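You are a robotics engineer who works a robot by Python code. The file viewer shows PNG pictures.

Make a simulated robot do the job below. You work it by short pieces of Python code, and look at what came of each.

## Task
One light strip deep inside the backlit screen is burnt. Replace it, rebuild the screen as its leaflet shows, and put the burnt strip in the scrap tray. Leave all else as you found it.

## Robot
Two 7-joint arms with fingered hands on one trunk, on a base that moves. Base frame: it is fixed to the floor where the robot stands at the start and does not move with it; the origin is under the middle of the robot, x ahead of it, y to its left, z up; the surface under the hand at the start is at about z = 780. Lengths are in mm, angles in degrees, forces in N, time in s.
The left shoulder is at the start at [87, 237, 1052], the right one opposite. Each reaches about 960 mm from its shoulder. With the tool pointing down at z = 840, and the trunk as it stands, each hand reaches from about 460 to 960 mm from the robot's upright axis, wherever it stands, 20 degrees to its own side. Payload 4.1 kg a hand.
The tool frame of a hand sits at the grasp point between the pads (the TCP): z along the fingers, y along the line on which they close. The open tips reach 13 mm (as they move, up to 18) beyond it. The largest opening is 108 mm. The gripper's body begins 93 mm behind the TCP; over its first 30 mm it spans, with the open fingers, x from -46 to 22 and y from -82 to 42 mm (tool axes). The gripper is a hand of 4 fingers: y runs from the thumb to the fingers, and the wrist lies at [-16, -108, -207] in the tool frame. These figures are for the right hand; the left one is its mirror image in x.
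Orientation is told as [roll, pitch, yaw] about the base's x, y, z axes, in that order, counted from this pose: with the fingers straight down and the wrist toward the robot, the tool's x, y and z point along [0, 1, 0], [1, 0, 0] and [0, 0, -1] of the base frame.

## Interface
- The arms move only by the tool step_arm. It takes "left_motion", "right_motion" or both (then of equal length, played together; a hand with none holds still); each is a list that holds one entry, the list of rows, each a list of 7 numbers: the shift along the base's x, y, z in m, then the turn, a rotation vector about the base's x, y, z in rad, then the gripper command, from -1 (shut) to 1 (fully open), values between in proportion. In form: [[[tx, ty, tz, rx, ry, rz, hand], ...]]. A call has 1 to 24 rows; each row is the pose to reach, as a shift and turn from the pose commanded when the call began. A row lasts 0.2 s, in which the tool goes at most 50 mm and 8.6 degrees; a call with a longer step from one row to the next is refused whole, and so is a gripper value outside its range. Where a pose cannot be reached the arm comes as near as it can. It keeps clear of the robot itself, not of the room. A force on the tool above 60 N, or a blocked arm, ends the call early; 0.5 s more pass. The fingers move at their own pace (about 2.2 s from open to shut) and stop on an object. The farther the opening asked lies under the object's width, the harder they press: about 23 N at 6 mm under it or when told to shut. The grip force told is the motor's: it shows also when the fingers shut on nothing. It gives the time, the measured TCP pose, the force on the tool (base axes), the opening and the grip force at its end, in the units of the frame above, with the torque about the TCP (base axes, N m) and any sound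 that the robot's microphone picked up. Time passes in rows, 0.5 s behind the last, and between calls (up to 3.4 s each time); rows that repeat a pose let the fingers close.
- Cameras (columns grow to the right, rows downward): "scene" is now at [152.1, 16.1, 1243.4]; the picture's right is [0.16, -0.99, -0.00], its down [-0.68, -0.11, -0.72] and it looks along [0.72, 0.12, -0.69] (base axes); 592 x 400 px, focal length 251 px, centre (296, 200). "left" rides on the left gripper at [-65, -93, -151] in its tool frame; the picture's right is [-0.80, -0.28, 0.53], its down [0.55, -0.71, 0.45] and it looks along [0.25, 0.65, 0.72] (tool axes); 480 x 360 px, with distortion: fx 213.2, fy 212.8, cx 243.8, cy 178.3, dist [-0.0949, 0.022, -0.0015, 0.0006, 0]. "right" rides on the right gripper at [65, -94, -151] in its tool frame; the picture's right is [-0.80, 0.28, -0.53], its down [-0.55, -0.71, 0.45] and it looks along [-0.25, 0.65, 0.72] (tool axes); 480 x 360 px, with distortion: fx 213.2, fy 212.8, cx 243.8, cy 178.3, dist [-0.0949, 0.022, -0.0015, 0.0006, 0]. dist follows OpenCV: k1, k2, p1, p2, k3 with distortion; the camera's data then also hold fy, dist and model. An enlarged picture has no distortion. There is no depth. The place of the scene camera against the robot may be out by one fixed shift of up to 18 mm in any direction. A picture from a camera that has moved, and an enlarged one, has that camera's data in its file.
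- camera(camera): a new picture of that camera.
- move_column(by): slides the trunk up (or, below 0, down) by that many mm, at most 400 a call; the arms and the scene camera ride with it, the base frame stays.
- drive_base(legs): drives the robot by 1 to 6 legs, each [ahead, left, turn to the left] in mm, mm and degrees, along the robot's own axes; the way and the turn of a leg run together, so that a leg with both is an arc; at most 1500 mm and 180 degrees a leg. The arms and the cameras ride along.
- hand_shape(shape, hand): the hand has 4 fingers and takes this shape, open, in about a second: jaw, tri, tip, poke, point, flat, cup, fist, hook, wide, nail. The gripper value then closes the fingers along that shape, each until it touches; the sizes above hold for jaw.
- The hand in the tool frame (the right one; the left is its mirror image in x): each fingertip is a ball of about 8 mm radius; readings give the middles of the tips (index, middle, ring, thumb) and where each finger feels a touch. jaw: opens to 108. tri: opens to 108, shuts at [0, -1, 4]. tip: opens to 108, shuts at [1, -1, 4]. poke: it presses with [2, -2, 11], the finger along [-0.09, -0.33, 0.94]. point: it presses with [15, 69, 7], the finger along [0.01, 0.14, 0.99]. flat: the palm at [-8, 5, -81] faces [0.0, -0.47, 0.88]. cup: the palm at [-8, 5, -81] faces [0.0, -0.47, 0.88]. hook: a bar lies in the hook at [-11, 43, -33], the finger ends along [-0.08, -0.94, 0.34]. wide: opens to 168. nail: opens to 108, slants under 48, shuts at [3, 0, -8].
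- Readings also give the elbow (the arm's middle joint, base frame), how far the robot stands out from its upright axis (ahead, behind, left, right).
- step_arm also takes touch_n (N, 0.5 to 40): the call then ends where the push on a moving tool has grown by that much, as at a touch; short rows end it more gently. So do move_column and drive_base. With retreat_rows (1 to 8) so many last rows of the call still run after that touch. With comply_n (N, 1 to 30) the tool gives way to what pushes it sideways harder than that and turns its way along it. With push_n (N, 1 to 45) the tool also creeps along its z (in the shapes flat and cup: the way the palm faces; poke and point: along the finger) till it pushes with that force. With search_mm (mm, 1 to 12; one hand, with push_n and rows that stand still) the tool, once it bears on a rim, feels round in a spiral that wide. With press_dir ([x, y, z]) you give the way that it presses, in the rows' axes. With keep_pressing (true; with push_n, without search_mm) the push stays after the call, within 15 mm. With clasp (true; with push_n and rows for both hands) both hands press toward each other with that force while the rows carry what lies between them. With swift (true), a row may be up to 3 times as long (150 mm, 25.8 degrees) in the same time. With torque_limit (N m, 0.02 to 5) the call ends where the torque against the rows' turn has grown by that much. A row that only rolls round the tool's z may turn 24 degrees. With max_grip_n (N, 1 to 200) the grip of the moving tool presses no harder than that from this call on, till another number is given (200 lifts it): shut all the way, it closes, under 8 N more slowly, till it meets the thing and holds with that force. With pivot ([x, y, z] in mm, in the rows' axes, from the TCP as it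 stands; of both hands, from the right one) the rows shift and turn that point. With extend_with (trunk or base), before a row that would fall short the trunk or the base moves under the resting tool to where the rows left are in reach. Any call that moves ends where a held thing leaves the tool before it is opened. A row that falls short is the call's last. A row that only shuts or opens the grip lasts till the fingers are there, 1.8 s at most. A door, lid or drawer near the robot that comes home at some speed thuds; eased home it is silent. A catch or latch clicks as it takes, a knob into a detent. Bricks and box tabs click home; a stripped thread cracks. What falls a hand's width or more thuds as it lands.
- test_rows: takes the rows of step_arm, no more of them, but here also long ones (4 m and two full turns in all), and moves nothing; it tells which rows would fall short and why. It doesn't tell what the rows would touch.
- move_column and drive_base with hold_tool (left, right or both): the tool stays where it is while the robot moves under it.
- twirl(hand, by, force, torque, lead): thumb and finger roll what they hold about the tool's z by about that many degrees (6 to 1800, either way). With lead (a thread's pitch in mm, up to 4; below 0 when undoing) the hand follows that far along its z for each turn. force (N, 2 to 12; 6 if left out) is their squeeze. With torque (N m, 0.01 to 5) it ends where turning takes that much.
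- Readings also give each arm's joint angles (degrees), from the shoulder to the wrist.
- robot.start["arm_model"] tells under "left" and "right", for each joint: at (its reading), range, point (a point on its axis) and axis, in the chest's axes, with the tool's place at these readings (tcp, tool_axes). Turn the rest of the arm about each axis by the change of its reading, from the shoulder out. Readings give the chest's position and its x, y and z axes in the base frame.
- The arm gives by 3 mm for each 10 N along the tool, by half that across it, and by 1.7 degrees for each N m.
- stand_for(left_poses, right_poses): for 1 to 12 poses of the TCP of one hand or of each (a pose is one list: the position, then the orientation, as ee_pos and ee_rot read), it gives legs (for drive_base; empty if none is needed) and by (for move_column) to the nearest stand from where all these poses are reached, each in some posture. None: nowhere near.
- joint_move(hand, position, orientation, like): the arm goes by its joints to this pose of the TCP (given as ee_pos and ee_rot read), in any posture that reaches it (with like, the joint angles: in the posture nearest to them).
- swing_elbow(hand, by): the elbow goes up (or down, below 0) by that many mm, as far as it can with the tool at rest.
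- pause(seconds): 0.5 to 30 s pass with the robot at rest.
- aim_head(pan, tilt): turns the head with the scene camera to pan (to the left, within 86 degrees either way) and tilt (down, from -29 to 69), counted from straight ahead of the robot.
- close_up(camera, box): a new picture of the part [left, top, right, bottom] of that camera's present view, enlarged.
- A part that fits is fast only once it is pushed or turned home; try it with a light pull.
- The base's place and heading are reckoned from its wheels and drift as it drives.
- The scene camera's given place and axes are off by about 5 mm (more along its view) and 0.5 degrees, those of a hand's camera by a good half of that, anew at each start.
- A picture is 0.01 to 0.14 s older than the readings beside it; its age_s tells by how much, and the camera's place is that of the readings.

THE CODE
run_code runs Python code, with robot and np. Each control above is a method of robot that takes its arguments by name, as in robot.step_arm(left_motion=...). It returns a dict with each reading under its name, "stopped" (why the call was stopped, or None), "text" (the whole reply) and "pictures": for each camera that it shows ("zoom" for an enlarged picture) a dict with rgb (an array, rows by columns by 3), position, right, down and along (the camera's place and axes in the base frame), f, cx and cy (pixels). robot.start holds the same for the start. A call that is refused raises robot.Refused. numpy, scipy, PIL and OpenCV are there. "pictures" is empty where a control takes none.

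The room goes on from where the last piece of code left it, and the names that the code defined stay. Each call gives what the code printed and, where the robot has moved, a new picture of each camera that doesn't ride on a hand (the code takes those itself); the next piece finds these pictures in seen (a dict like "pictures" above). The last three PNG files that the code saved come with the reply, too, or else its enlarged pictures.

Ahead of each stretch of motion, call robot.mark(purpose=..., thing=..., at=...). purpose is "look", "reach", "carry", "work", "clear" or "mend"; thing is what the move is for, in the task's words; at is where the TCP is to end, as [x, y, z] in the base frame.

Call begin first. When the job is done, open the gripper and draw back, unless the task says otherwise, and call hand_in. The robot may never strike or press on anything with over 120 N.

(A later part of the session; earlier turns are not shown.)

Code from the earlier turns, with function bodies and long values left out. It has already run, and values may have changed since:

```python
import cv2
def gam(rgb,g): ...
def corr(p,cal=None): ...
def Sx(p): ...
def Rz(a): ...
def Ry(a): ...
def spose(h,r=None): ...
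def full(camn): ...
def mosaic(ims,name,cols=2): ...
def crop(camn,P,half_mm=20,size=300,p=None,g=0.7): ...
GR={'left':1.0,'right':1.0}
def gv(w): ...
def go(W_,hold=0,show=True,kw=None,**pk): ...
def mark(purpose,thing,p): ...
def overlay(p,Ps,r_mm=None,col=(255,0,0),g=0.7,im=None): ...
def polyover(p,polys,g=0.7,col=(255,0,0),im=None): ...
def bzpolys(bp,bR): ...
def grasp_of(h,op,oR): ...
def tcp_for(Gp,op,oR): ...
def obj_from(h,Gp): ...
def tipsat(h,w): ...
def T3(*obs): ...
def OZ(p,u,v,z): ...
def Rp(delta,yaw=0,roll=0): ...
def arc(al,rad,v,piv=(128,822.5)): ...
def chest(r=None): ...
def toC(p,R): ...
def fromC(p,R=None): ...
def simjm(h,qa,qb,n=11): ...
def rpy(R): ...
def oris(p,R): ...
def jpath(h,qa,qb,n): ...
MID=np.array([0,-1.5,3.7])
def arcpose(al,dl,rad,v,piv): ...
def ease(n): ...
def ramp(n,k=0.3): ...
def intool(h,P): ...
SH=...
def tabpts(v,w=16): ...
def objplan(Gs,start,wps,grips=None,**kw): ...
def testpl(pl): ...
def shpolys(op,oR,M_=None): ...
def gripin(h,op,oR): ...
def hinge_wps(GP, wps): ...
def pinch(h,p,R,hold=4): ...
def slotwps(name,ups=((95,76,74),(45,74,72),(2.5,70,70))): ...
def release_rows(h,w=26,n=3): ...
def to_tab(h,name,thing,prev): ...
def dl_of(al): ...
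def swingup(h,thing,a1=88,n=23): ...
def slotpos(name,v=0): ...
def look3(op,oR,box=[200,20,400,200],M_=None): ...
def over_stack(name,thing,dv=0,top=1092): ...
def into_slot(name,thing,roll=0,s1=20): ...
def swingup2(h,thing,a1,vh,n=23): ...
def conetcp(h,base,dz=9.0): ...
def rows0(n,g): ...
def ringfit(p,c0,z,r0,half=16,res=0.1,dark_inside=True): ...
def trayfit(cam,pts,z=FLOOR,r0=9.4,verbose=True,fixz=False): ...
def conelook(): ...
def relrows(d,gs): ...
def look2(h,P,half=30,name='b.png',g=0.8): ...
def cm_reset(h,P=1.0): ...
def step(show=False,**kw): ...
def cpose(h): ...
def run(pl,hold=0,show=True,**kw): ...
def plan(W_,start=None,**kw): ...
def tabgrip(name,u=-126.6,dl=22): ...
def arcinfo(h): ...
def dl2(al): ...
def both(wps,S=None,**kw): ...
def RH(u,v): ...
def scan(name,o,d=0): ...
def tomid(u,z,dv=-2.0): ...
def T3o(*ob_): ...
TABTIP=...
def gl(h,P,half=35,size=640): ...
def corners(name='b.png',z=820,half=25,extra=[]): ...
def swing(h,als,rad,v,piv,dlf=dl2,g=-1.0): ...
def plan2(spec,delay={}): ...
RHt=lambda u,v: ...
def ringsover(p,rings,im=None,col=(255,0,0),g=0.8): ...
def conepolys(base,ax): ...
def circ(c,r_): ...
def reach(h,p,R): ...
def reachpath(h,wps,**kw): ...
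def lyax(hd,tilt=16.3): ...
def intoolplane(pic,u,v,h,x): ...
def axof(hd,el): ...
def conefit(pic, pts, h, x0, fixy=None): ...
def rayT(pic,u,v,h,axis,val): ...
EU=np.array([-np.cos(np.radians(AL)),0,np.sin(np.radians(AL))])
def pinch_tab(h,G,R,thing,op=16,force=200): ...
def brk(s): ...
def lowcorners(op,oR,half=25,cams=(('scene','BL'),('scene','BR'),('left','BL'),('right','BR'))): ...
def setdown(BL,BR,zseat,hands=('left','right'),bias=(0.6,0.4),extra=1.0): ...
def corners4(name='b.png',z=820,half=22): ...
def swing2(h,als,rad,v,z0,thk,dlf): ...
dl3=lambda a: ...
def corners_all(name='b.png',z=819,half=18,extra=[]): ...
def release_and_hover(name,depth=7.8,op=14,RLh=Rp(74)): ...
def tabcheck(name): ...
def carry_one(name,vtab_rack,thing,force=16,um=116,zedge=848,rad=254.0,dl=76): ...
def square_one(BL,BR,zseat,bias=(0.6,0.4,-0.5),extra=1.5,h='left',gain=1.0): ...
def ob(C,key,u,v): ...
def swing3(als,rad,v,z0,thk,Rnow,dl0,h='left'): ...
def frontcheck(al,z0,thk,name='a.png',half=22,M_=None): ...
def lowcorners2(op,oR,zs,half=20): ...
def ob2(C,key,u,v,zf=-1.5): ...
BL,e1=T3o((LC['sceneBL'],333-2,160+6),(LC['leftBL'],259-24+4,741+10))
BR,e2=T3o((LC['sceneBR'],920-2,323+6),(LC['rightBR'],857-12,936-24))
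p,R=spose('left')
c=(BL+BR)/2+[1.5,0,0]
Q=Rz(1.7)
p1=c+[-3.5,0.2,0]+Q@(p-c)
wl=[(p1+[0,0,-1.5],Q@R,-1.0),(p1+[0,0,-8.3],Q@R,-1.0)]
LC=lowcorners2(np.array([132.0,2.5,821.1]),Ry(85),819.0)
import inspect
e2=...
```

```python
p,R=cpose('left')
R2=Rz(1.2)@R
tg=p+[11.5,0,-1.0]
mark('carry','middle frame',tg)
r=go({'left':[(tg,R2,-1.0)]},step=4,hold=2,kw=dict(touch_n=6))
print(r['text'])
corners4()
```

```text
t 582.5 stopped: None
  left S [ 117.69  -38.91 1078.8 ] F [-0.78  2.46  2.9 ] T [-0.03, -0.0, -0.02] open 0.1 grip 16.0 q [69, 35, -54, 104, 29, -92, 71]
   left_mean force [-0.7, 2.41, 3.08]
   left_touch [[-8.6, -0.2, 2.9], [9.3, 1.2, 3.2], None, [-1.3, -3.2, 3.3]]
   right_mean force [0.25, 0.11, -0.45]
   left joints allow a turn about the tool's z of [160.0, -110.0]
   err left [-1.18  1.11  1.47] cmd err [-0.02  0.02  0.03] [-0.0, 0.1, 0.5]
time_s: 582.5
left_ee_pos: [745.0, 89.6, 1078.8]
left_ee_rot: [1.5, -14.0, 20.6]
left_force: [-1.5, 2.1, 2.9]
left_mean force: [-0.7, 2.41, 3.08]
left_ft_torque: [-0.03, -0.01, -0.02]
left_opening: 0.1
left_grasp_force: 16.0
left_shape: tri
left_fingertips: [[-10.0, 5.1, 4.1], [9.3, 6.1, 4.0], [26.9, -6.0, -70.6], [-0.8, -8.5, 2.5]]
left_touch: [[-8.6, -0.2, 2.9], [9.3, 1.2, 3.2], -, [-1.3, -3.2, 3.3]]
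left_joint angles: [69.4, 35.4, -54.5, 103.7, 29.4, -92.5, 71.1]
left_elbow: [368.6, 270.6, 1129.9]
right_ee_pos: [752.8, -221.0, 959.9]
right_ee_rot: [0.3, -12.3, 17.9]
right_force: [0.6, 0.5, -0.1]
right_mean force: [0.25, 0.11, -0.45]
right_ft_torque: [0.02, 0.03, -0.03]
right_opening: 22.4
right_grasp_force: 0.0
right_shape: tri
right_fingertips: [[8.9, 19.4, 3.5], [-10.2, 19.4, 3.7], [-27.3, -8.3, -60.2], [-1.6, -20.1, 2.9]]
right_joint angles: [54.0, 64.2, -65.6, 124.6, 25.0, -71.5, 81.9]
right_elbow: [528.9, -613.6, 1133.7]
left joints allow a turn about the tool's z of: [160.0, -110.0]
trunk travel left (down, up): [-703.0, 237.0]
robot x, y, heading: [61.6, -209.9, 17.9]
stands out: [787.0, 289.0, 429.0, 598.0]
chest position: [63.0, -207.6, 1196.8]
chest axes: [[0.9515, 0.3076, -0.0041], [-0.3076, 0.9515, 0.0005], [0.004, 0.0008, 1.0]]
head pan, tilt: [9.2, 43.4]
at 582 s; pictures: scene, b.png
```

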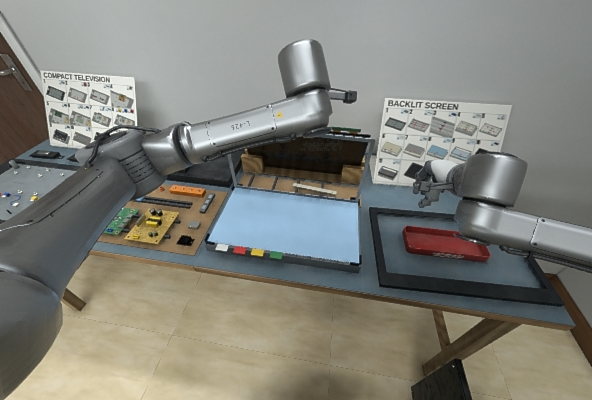

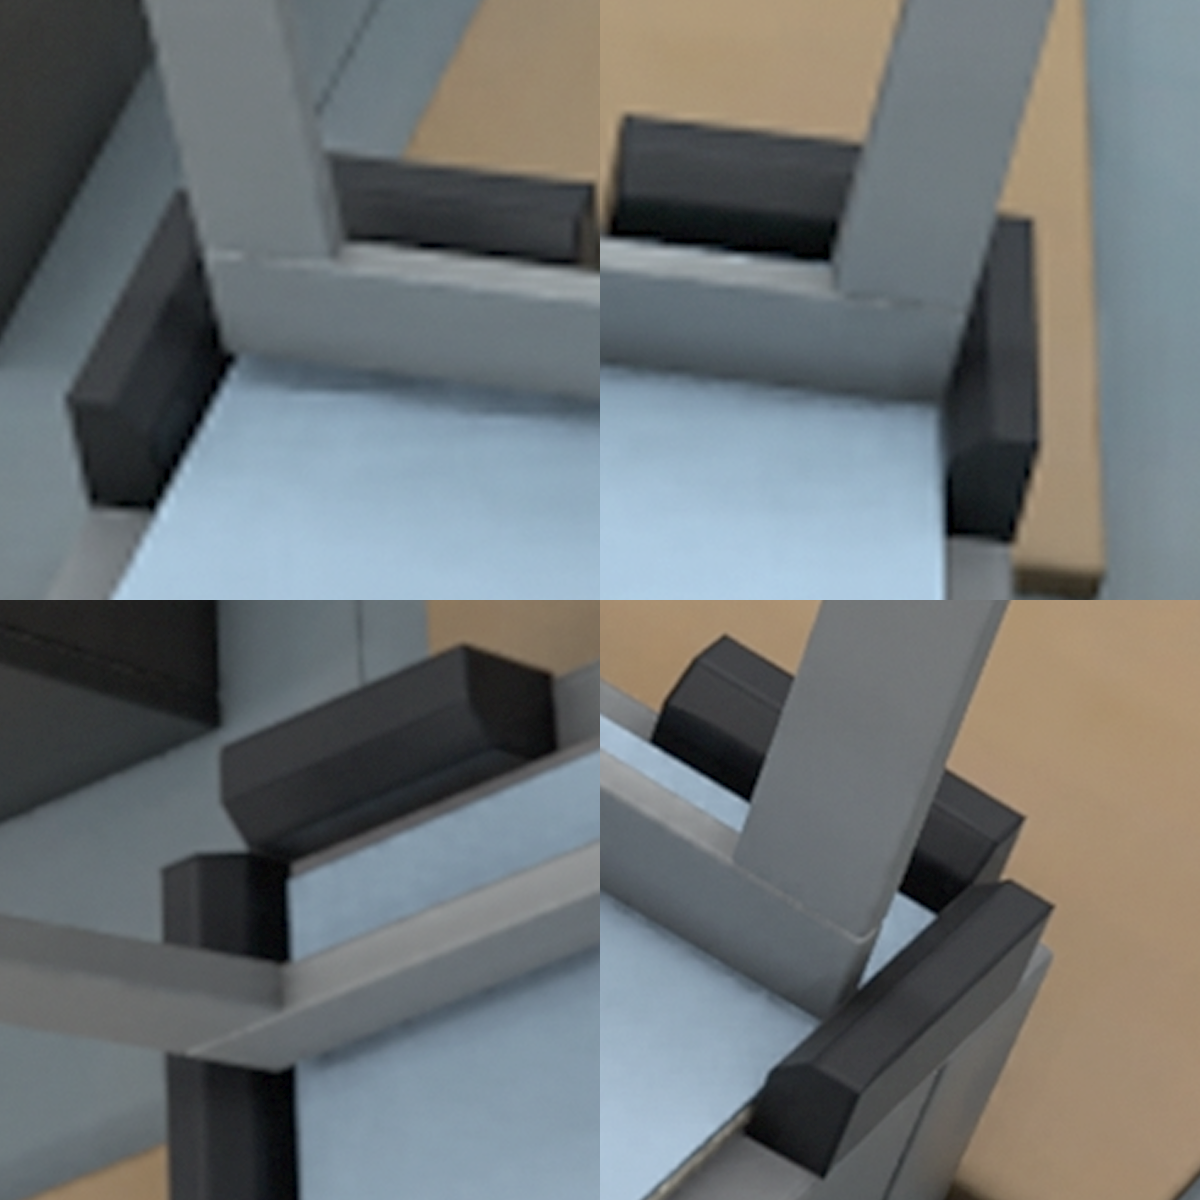

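```python
p,R=spose('left');RN0=R.copy()
m=p+R@MID;print(m,np.hypot(133.5-m[0],m[2]-819),np.degrees(np.arctan2(m[2]-819,133.5-m[0])))
def swing4(als,us,rad,v,z0,thk,Rnow,dl0,zf=None):
    out=[]
    for a,u_,rd,vv in zip(als,us,np.broadcast_to(rad,len(als)),np.broadcast_to(v,len(als))):
        piv=(u_,z0+thk/2*np.cos(np.radians(a)));R=Ry(dl3(a)-dl0)@Rnow
        out.append((arc(a,rd,vv,piv)-R@MID,R,-1.0))
    return out
als=[82,76,70,62,54,46,38,32,26,20]
us=[133.5]*7+[136,139.5,142]
Wp=swing4(als,us,255.3,-38.6,819.0,3,RN0,76)
for w in Wp: print(w[0])
pl=plan({'left':Wp},step=22,blend=6,ramp=2.5)
print(len(pl['left']),testpl(pl))
```

```text
[ 117.12  -38.84 1074.85] 256.3719360481793 86.33722268334787
[  98.43  -38.67 1075.99]
[  72.04  -38.67 1071.06]
[  46.33  -38.67 1063.41]
[  13.26  -38.67 1049.09]
[ -17.47  -38.67 1030.31]
[ -45.27  -38.67 1007.42]
[-69.58 -38.67 980.87]
[-82.75 -38.67 958.86]
[-92.53 -38.67 935.32]
[-100.65  -38.67  910.62]
16 rows: every row is in reach
16 True
at 582 s; pictures: scene
```

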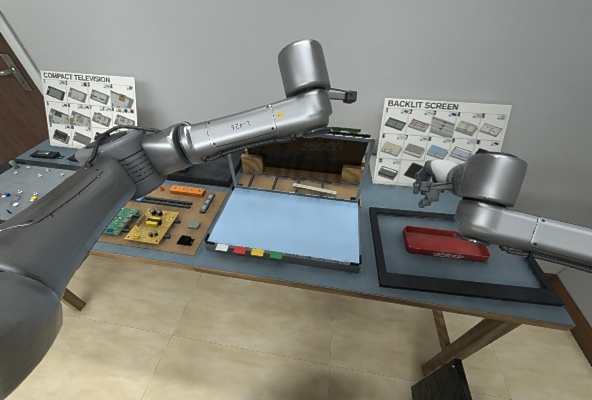

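```python
mark('carry','middle frame',Wp[-1][0])
r=run(pl,hold=2)
corners4()
o=frontcheck(20,819,3)
```

```text
t 586.6 stopped: None
  left S [-101.85  -38.46  911.  ] F [-0.6   0.09  0.5 ] T [-0.03, -0.03, 0.01] open 0.0 grip 16.4 q [33, 34, -87, 112, -68, -96, 101]
   left_mean force [0.01, -0.01, 0.27]
   left_touch [[-9.9, 0.2, 5.2], [9.1, 1.0, 3.9], None, [-0.9, -2.5, 1.5]]
   right_mean force [0.27, 0.08, -0.07]
   left joints allow a turn about the tool's z of [200.0, -110.0]
   err left [-1.2   0.21  0.38] cmd err [-1.    0.17  0.31] [0.05, 0.29, -0.21]
at 587 s; pictures: scene, b.png, a.png
```

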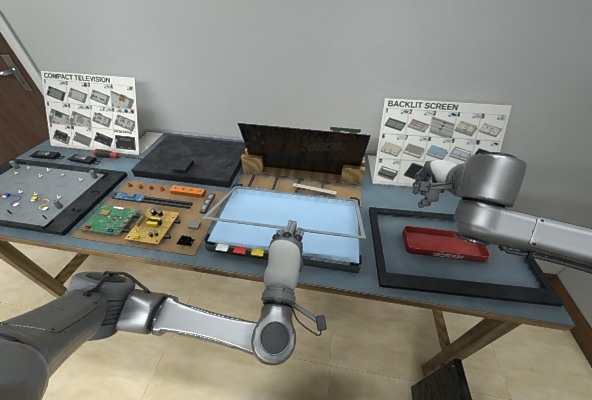

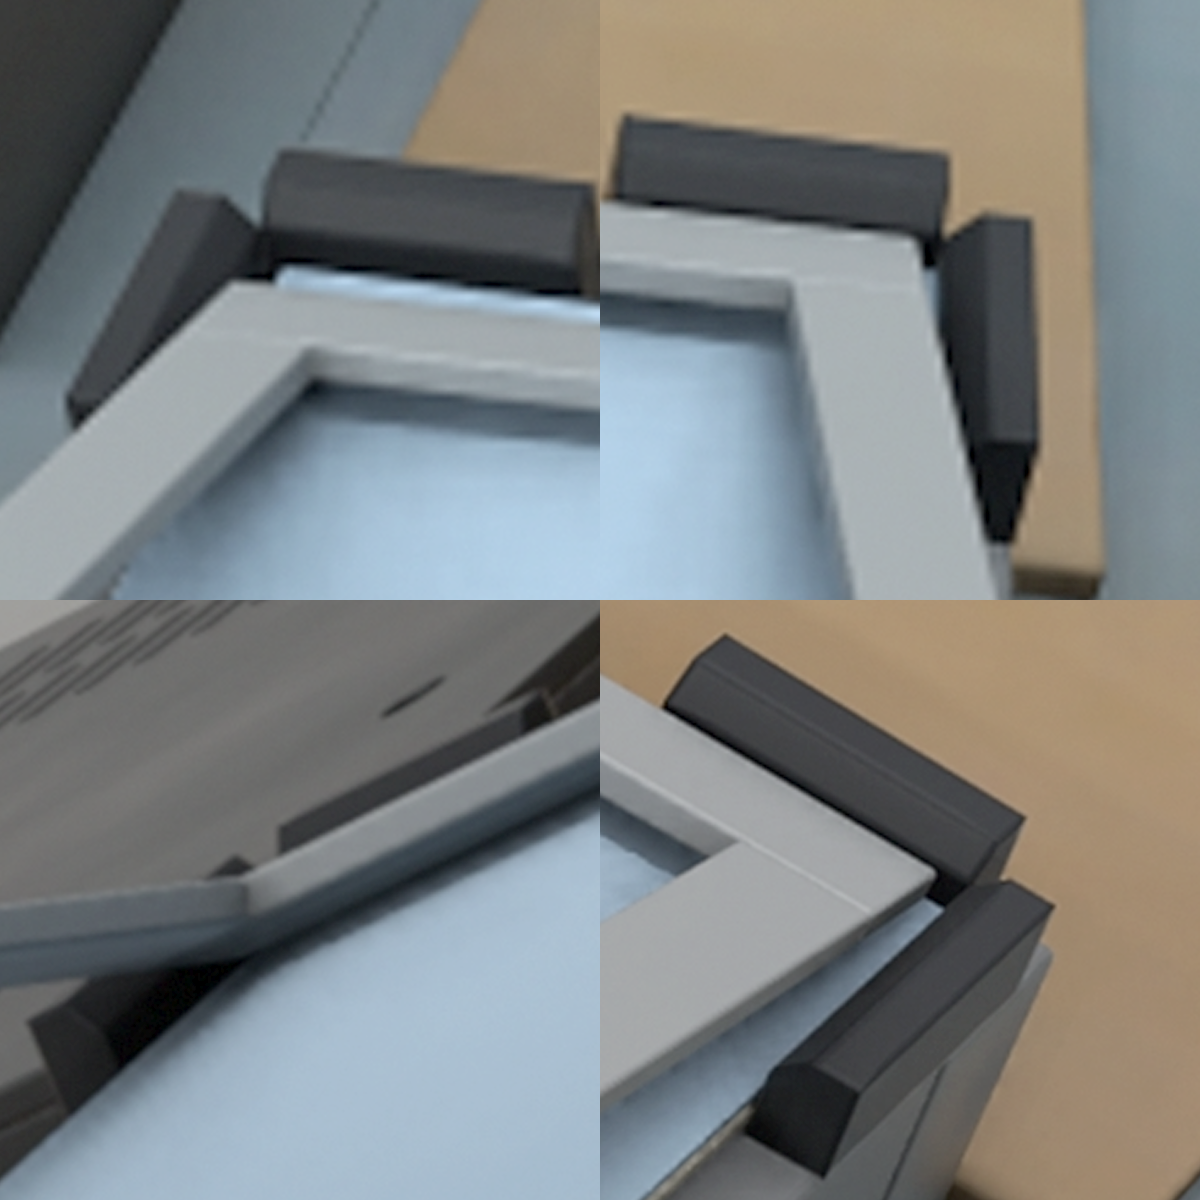

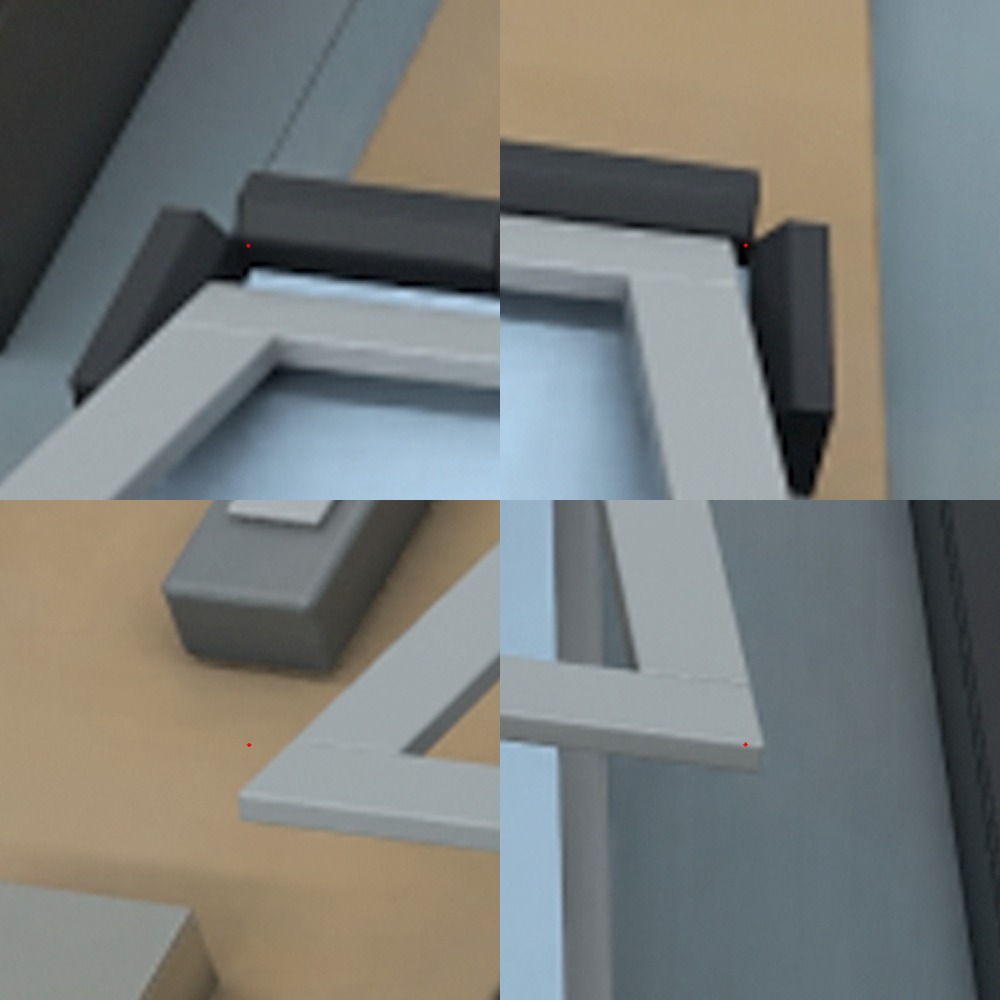

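```python
p,R=spose('left');m=p+R@MID;rad=np.hypot(140.8-m[0],m[2]-820.4);print(m,rad)
RN1=Rz(-0.8)@R
Wp=swing4([16,12,7],[142.5,143.6,143.8],rad,[-37.3,-36.7,-36.7],819.0,3,RN1,dl3(20))
for w in Wp: print(w[0])
mark('carry','middle frame',Wp[-1][0])
r=go({'left':Wp},step=12,blend=4,ramp=2,hold=2)
corners4()
o=frontcheck(7,819,3)
```

```text
[-99.12 -38.4  908.09] 255.44501097194455
[-105.86  -37.32  893.69]
[-109.11  -36.72  876.37]
[-112.59  -36.72  854.41]
t 588.9 stopped: None
  left S [-112.6   -35.95  854.2 ] F [-0.15 -0.48  0.  ] T [0.0, -0.06, -0.01] open 0.0 grip 15.6 q [30, 33, -90, 103, -73, -96, 110]
   left_mean force [0.09, 0.31, 0.27]
   left_touch [[-8.5, -0.1, 4.9], [10.0, 0.0, 5.7], None, [-0.6, -4.7, 1.7]]
   right_mean force [-0.18, 0.11, -0.27]
   left joints allow a turn about the tool's z of [210.0, -120.0]
   err left [-0.01  0.78 -0.21] cmd err [-0.    0.37 -0.1 ] [0.16, -0.2, 0.22]
at 589 s; pictures: scene, b.png, a.png
```

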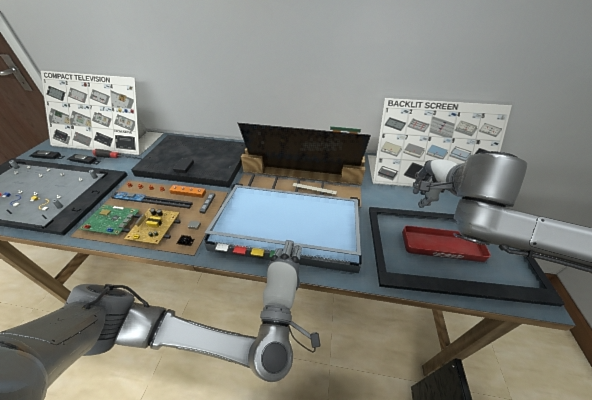

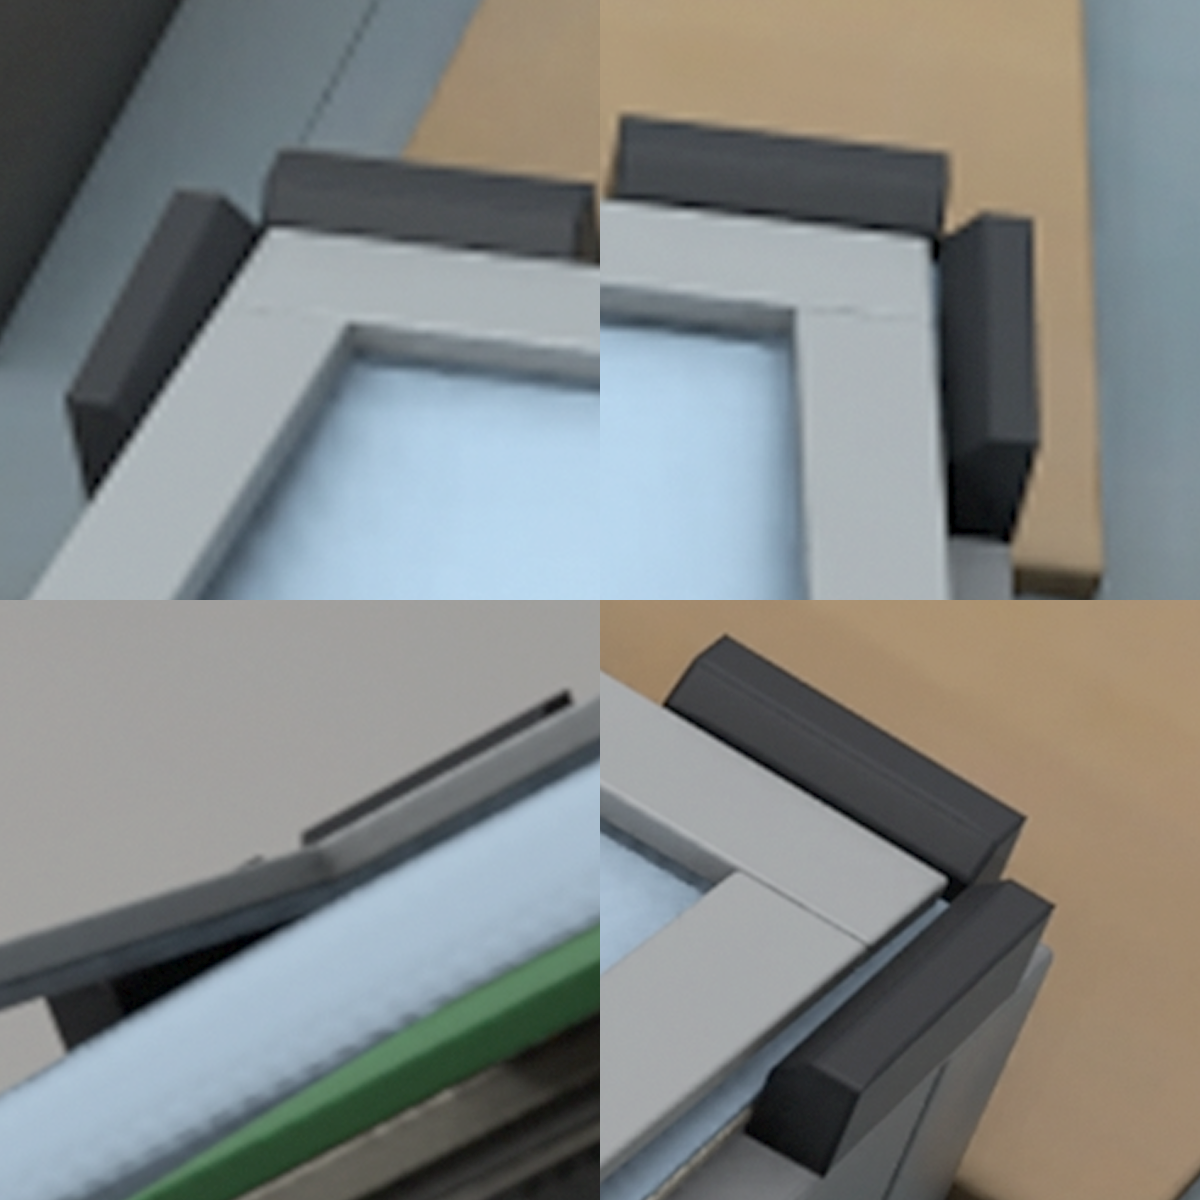

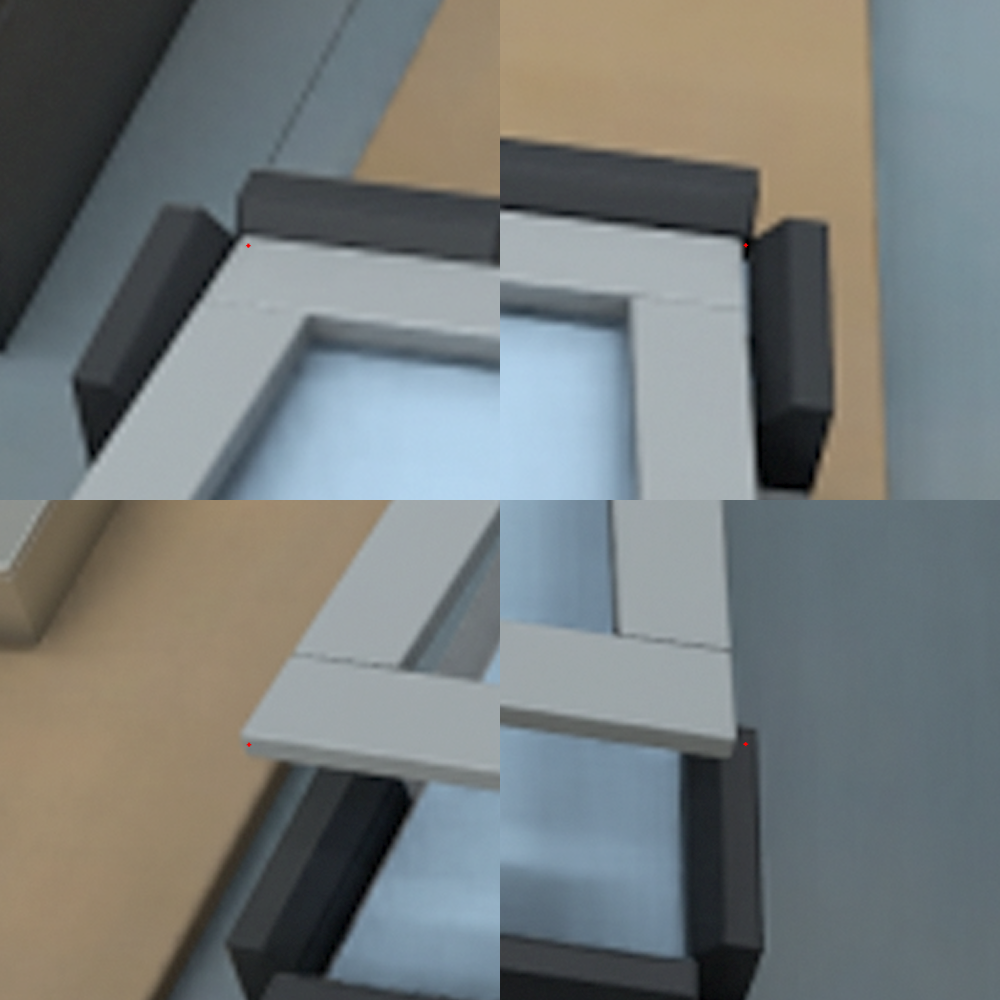

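```python
p,R=cpose('left');RN1=R.copy()
Wp=swing4([3,0.6],[143.8,143.8],255.4,-36.7,819.0,3,RN1,22)
mark('carry','middle frame',Wp[-1][0])
r=go({'left':Wp},step=8,blend=3,hold=1,kw=dict(touch_n=4))
corners_all()
print(SH)
```

```text
t 590.9 stopped: None
  left S [-113.78  -37.98  826.3 ] F [ 0.32  0.   -0.2 ] T [0.01, -0.18, 0.04] open 0.0 grip 15.8 q [28, 32, -90, 98, -75, -95, 114]
   left_touch [[-8.8, 0.2, 5.9], [7.5, 2.3, 9.3], None, [-1.2, -5.2, 0.3]]
   left joints allow a turn about the tool's z of [220.0, -110.0]
   err left [ 0.67 -1.24  0.34] cmd err [ 0.22 -0.42  0.12] [0.08, 0.01, 0.09]
{'TL': array([-240.5,  207.5,    0. ]), 'TR': array([-240.5, -207.5,    0. ]), 'BL': array([  0. , 207.5,   0. ]), 'BR': array([   0. , -207.5,    0. ])}
at 591 s; pictures: scene, b.png
```

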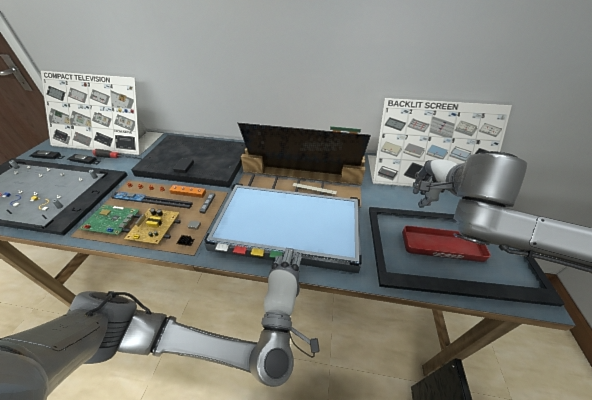

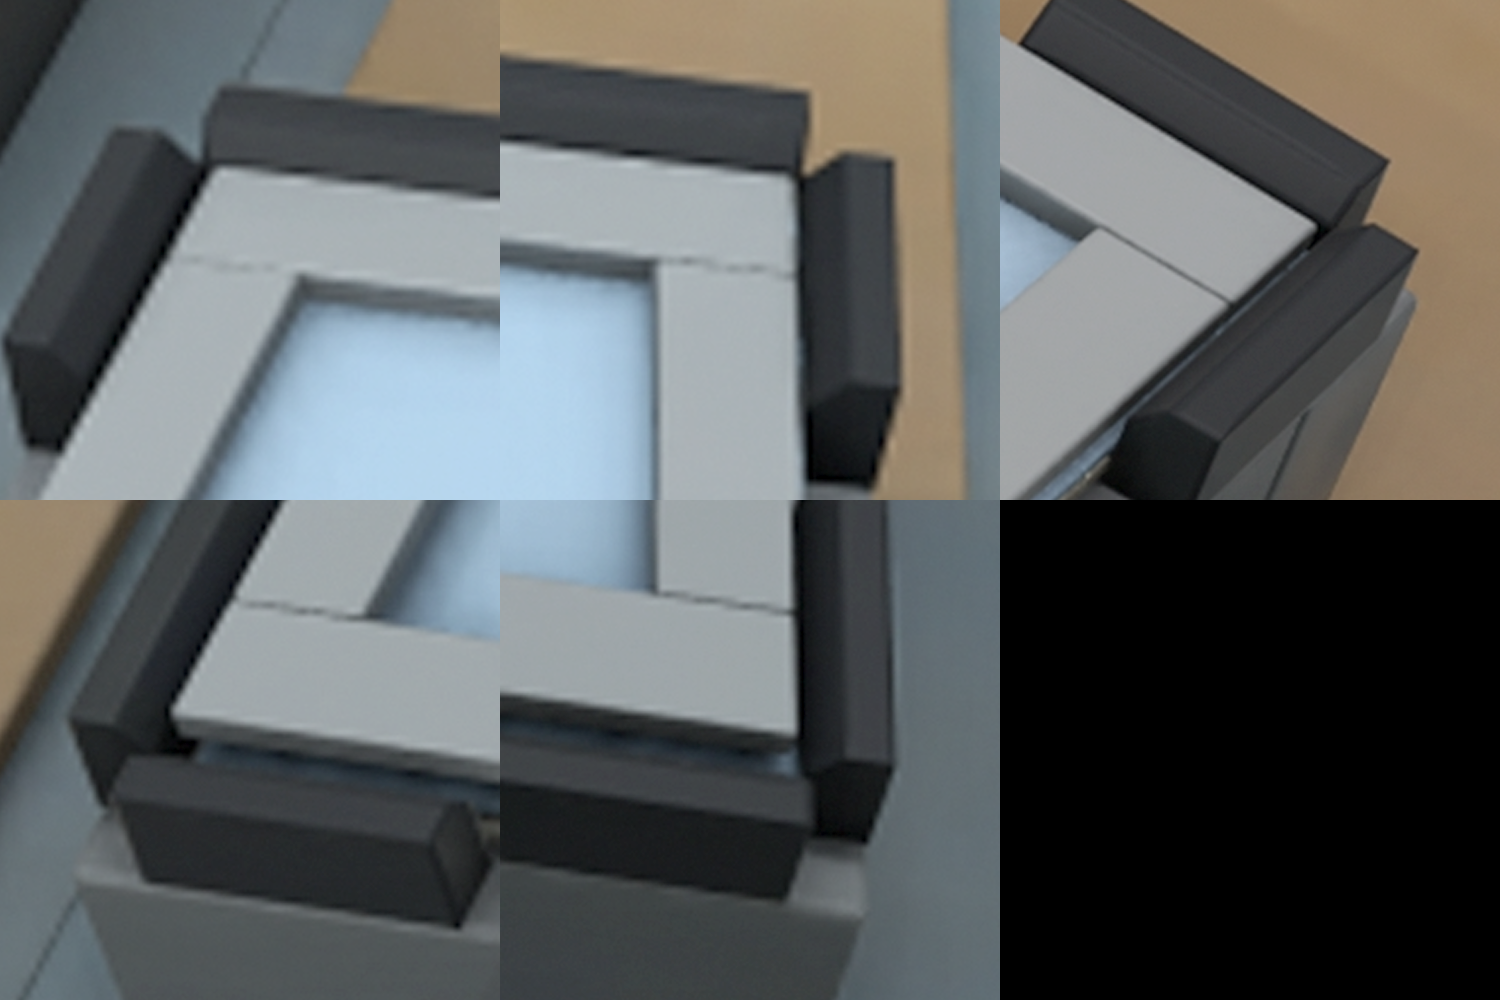

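```python
op,oR=np.array([311.5,0,789.]),Ry(69.2)
C={};ims=[]
for i,(cam,P) in enumerate((('scene',op+oR@SH['TL']),('scene',op+oR@SH['TR']),('right',op+oR@SH['TR']),('scene',np.array([220,-85,1028.])),('scene',np.array([220,-175,1028.])),('right',np.array([220,-175,1028.])))):
    o=crop(cam,P,30,520)
    if o is None: ims.append(np.zeros((520,520,3),np.uint8));continue
    o['off']=((i%3)*520,(i//3)*520);C[i]=o;ims.append(overlay(o,[P],g=0.6))
mosaic(ims,'a.png',3)
o=crop('scene',np.array([260,0,900.]),260,1300);C['all']=o
from PIL import Image
Image.fromarray(polyover(o,shpolys(op,oR),g=0.6)).save('b.png')
pr=full('right');Image.fromarray(cv2.resize(gam(pr['rgb'],0.7),None,fx=2.5,fy=2.5,interpolation=cv2.INTER_CUBIC)).save('c.png')
```

```text
at 591 s; pictures: a.png, b.png, c.png
```

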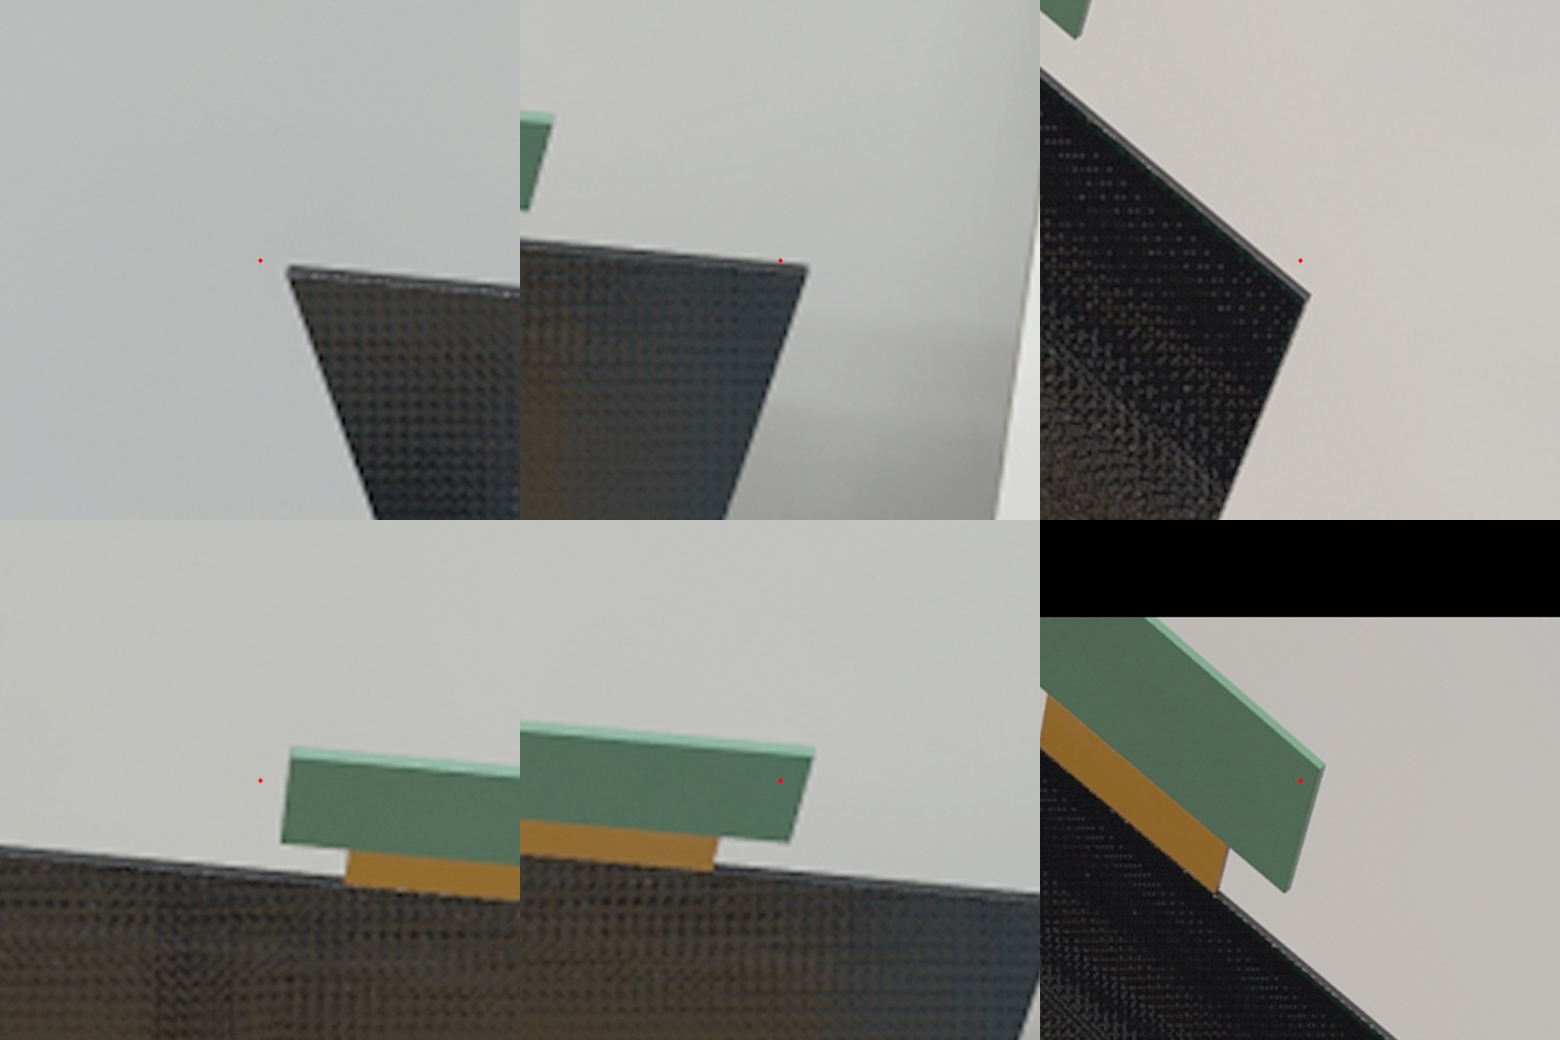

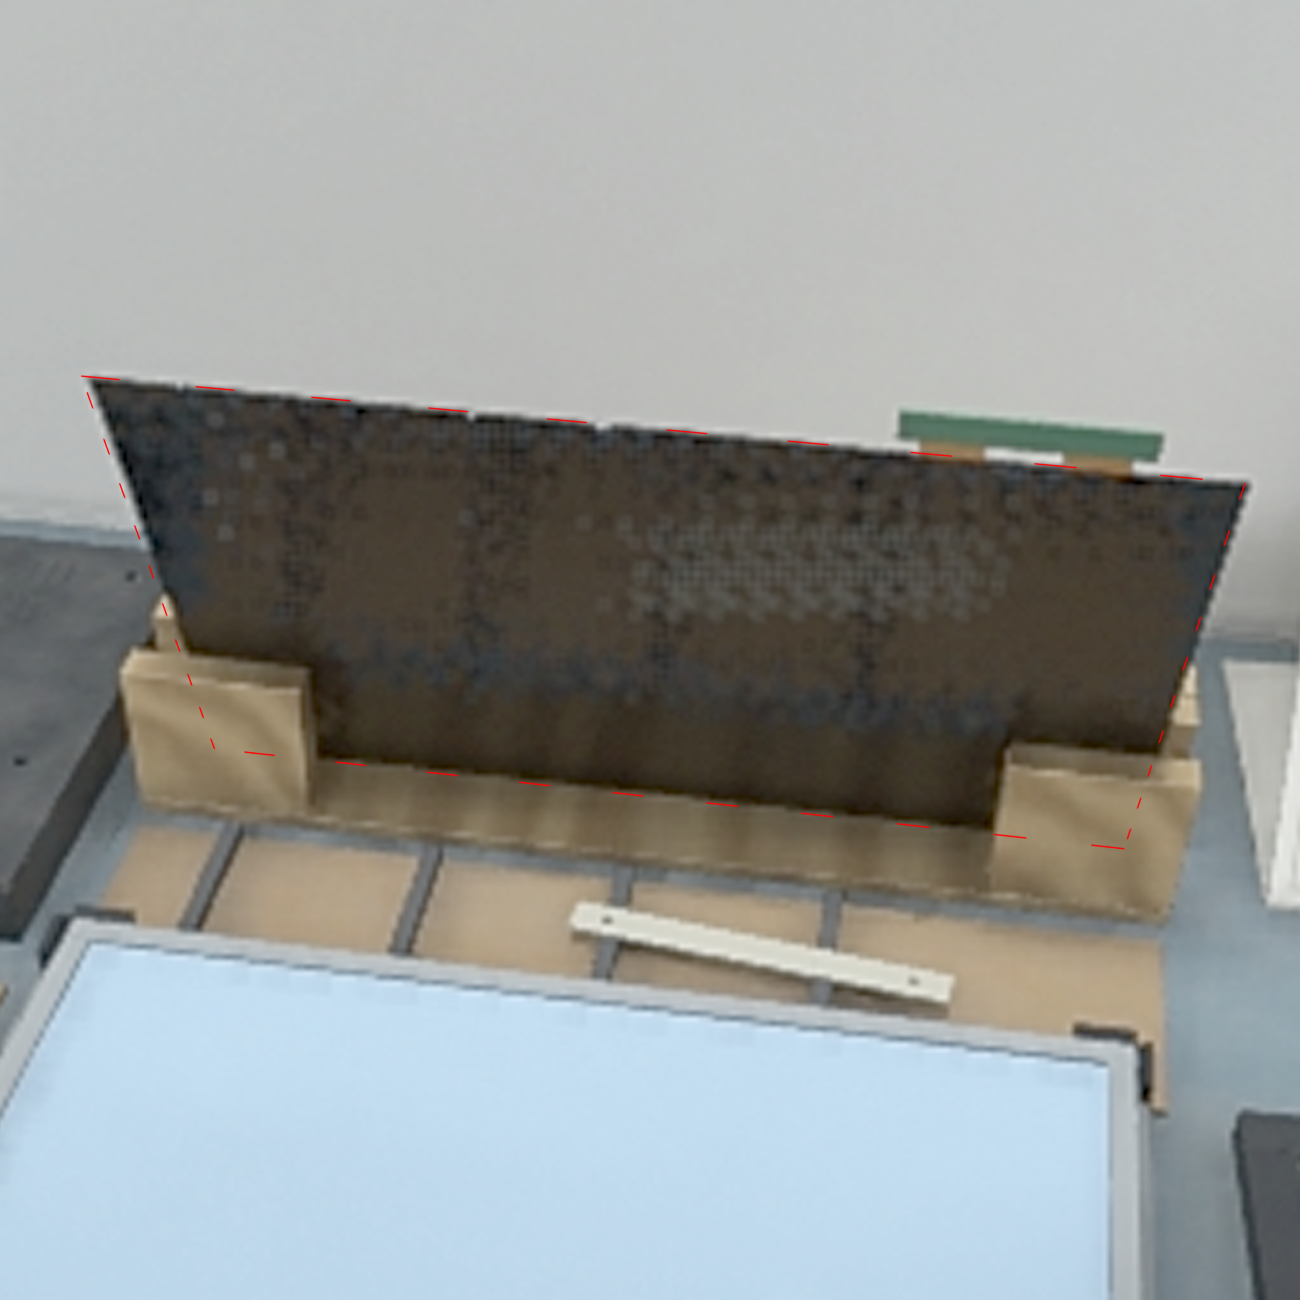

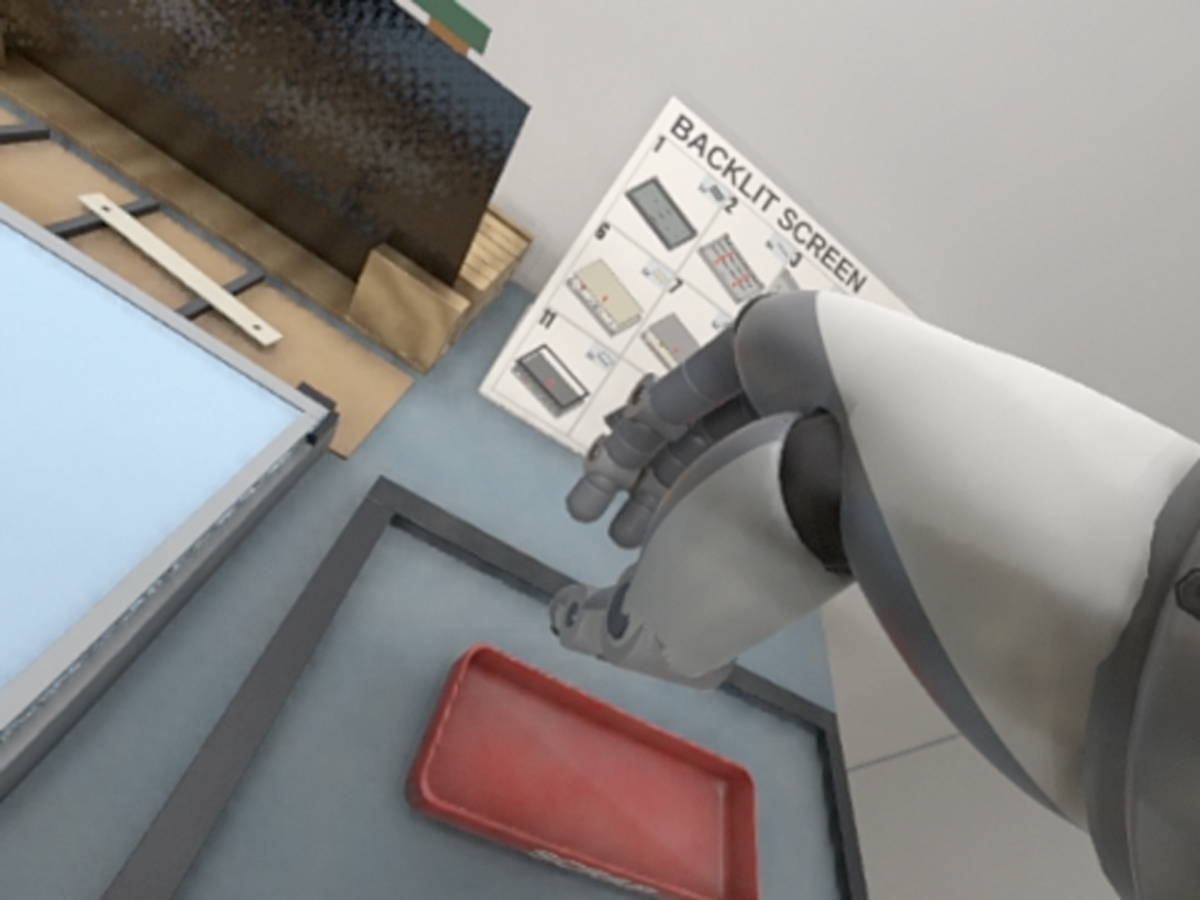

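```python
print('TR',T3o((C[1],807,269),(C[2],1307,299)))
print('PCB tipR',T3o((C[4],813,757),(C[5],1321,771)))
print('PCB lowR',T3o((C[4],789,843),(C[5],1285,892)))
print('flex R',T3o((C[4],712,872),(C[5],1216,893)))
def onplane(c,u,v,P0,n):
    q=corr(c);u-=c['off'][0];v-=c['off'][1]
    d=q['along']+q['right']*(u-q['cx'])/q['f']+q['down']*(v-q['cy'])/q['f']
    o=Sx(q['position']);dd=Sx(q['position']+d*100)-o
    return o+dd*((np.array(P0)-o)@n)/(dd@n)
n=oR[:,2];P0=op
for k,(u,v) in ((0,(288,274)),(1,(807,271)),(3,(290,755)),(3,(281,843)),(4,(813,757)),(4,(789,843))):
    X=onplane(C[k],u,v,P0,n);print(k,X,oR.T@(X-op))
print(EU,TABTIP)
```

```text
TR (array([ 227.32, -210.43, 1011.53]), [0.9, 0.9])
PCB tipR (array([ 218.92, -177.58, 1031.01]), [0.8, 0.8])
PCB lowR (array([ 223.69, -177.53, 1017.58]), [0.8, 0.8])
flex R (array([ 225.79, -169.74, 1011.93]), [0.8, 0.8])
0 [ 226.77  204.64 1012.04] [-238.59  204.64    0.  ]
1 [ 226.6  -210.87 1012.5 ] [-239.08 -210.87    0.  ]
3 [ 219.28  -88.09 1031.78] [-259.7   -88.09    0.  ]
3 [ 224.49  -88.22 1018.07] [-245.04  -88.22   -0.  ]
4 [ 219.38 -178.07 1031.51] [-259.42 -178.07    0.  ]
4 [ 224.55 -178.04 1017.9 ] [-244.85 -178.04   -0.  ]
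[-0.36  0.    0.93] {'diffuser': array([ 223.6,  107.8, 1049.5]), 'grey': array([ 223.5,   70.1, 1045.3]), 'blue': array([ 222.6,    7. , 1043.1]), 'frame': array([ 220.4,  -53.1, 1040.2])}
at 591 s; pictures: none, as the robot has not moved
```

```python
PO,PR=op.copy(),oR.copy()
RH=Rp(74)
GL=PO+PR@np.array([-228,124,0.8])-RH@MID;GRr=PO+PR@np.array([-252,-133,0.8])-RH@MID
hovL=GL-RH[:,2]*27;hovR=GRr-RH[:,2]*24
print(GL,GRr,hovL,hovR)
p,R=cpose('left');op_=14
g0=GR['left'];GR['left']=gv(op_)
plL=[(p,R,gv(op_))]*2+plan({'left':[(p+[-22,0,0],R,gv(op_)),(p+[-36,0,40],Rp(30),gv(18)),(np.array([30,50,1000.]),Rp(60),gv(20)),(np.array([175,124,1066.]),RH,gv(20)),(hovL,RH,gv(20))]},step=36,blend=22,ramp=2.5)['left']
plR=plan({'right':[(np.array([90,-250,1040.]),Rp(76),gv(20)),(np.array([180,-150,1078.]),RH,gv(20)),(hovR,RH,gv(20))]},step=30,blend=25,ramp=2.5)['right']
n_=len(plL);plR=[(*cpose('right'),GR['right'])]*(n_-len(plR))+plR
pl={'left':plL,'right':plR}
ok=testpl(pl)
if not ok: GR['left']=g0
else:
    mark('reach','panel',hovL)
    r=run(pl,hold=1,max_grip_n=200)
    corners_all('b.png',z=821)
    ims=[gl('left',GL+RH@MID+PR@[-11,0,0],35),gl('right',GRr+RH@MID+PR@[-7,0,0],35),gl('scene',GL,45),gl('scene',GRr,45)];mosaic(ims,'a.png',2)
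```

```text
[ 231.71  124.   1006.39] [ 223.18 -133.   1028.83] [ 224.26  124.   1032.35] [ 216.57 -133.   1051.9 ]
20 rows: every row is in reach
t 597.1 stopped: None
  left S [ 225.38  123.8  1032.  ] F [-0.32  0.31 -0.8 ] T [0.02, 0.0, 0.01] open 20.0 grip 0.0 q [68, 50, -62, 87, 37, -58, 62]
  right S [ 218.31 -132.58 1052.5 ] F [ 0.04 -0.54  0.  ] T [-0.03, -0.0, -0.02] open 21.2 grip 0.1 q [80, 29, -69, 79, 34, -70, 73]
   left joints allow a turn about the tool's z of [90.0, -100.0]
   right joints allow a turn about the tool's z of [70.0, -90.0]
   err left [ 1.11 -0.2  -0.35] cmd err [ 0.96 -0.17 -0.3 ] [-0.29, -0.3, 0.16]
   err right [1.74 0.42 0.6 ] cmd err [1.15 0.27 0.4 ] [-0.1, 0.3, -0.29]
at 597 s; pictures: scene, b.png, a.png
```

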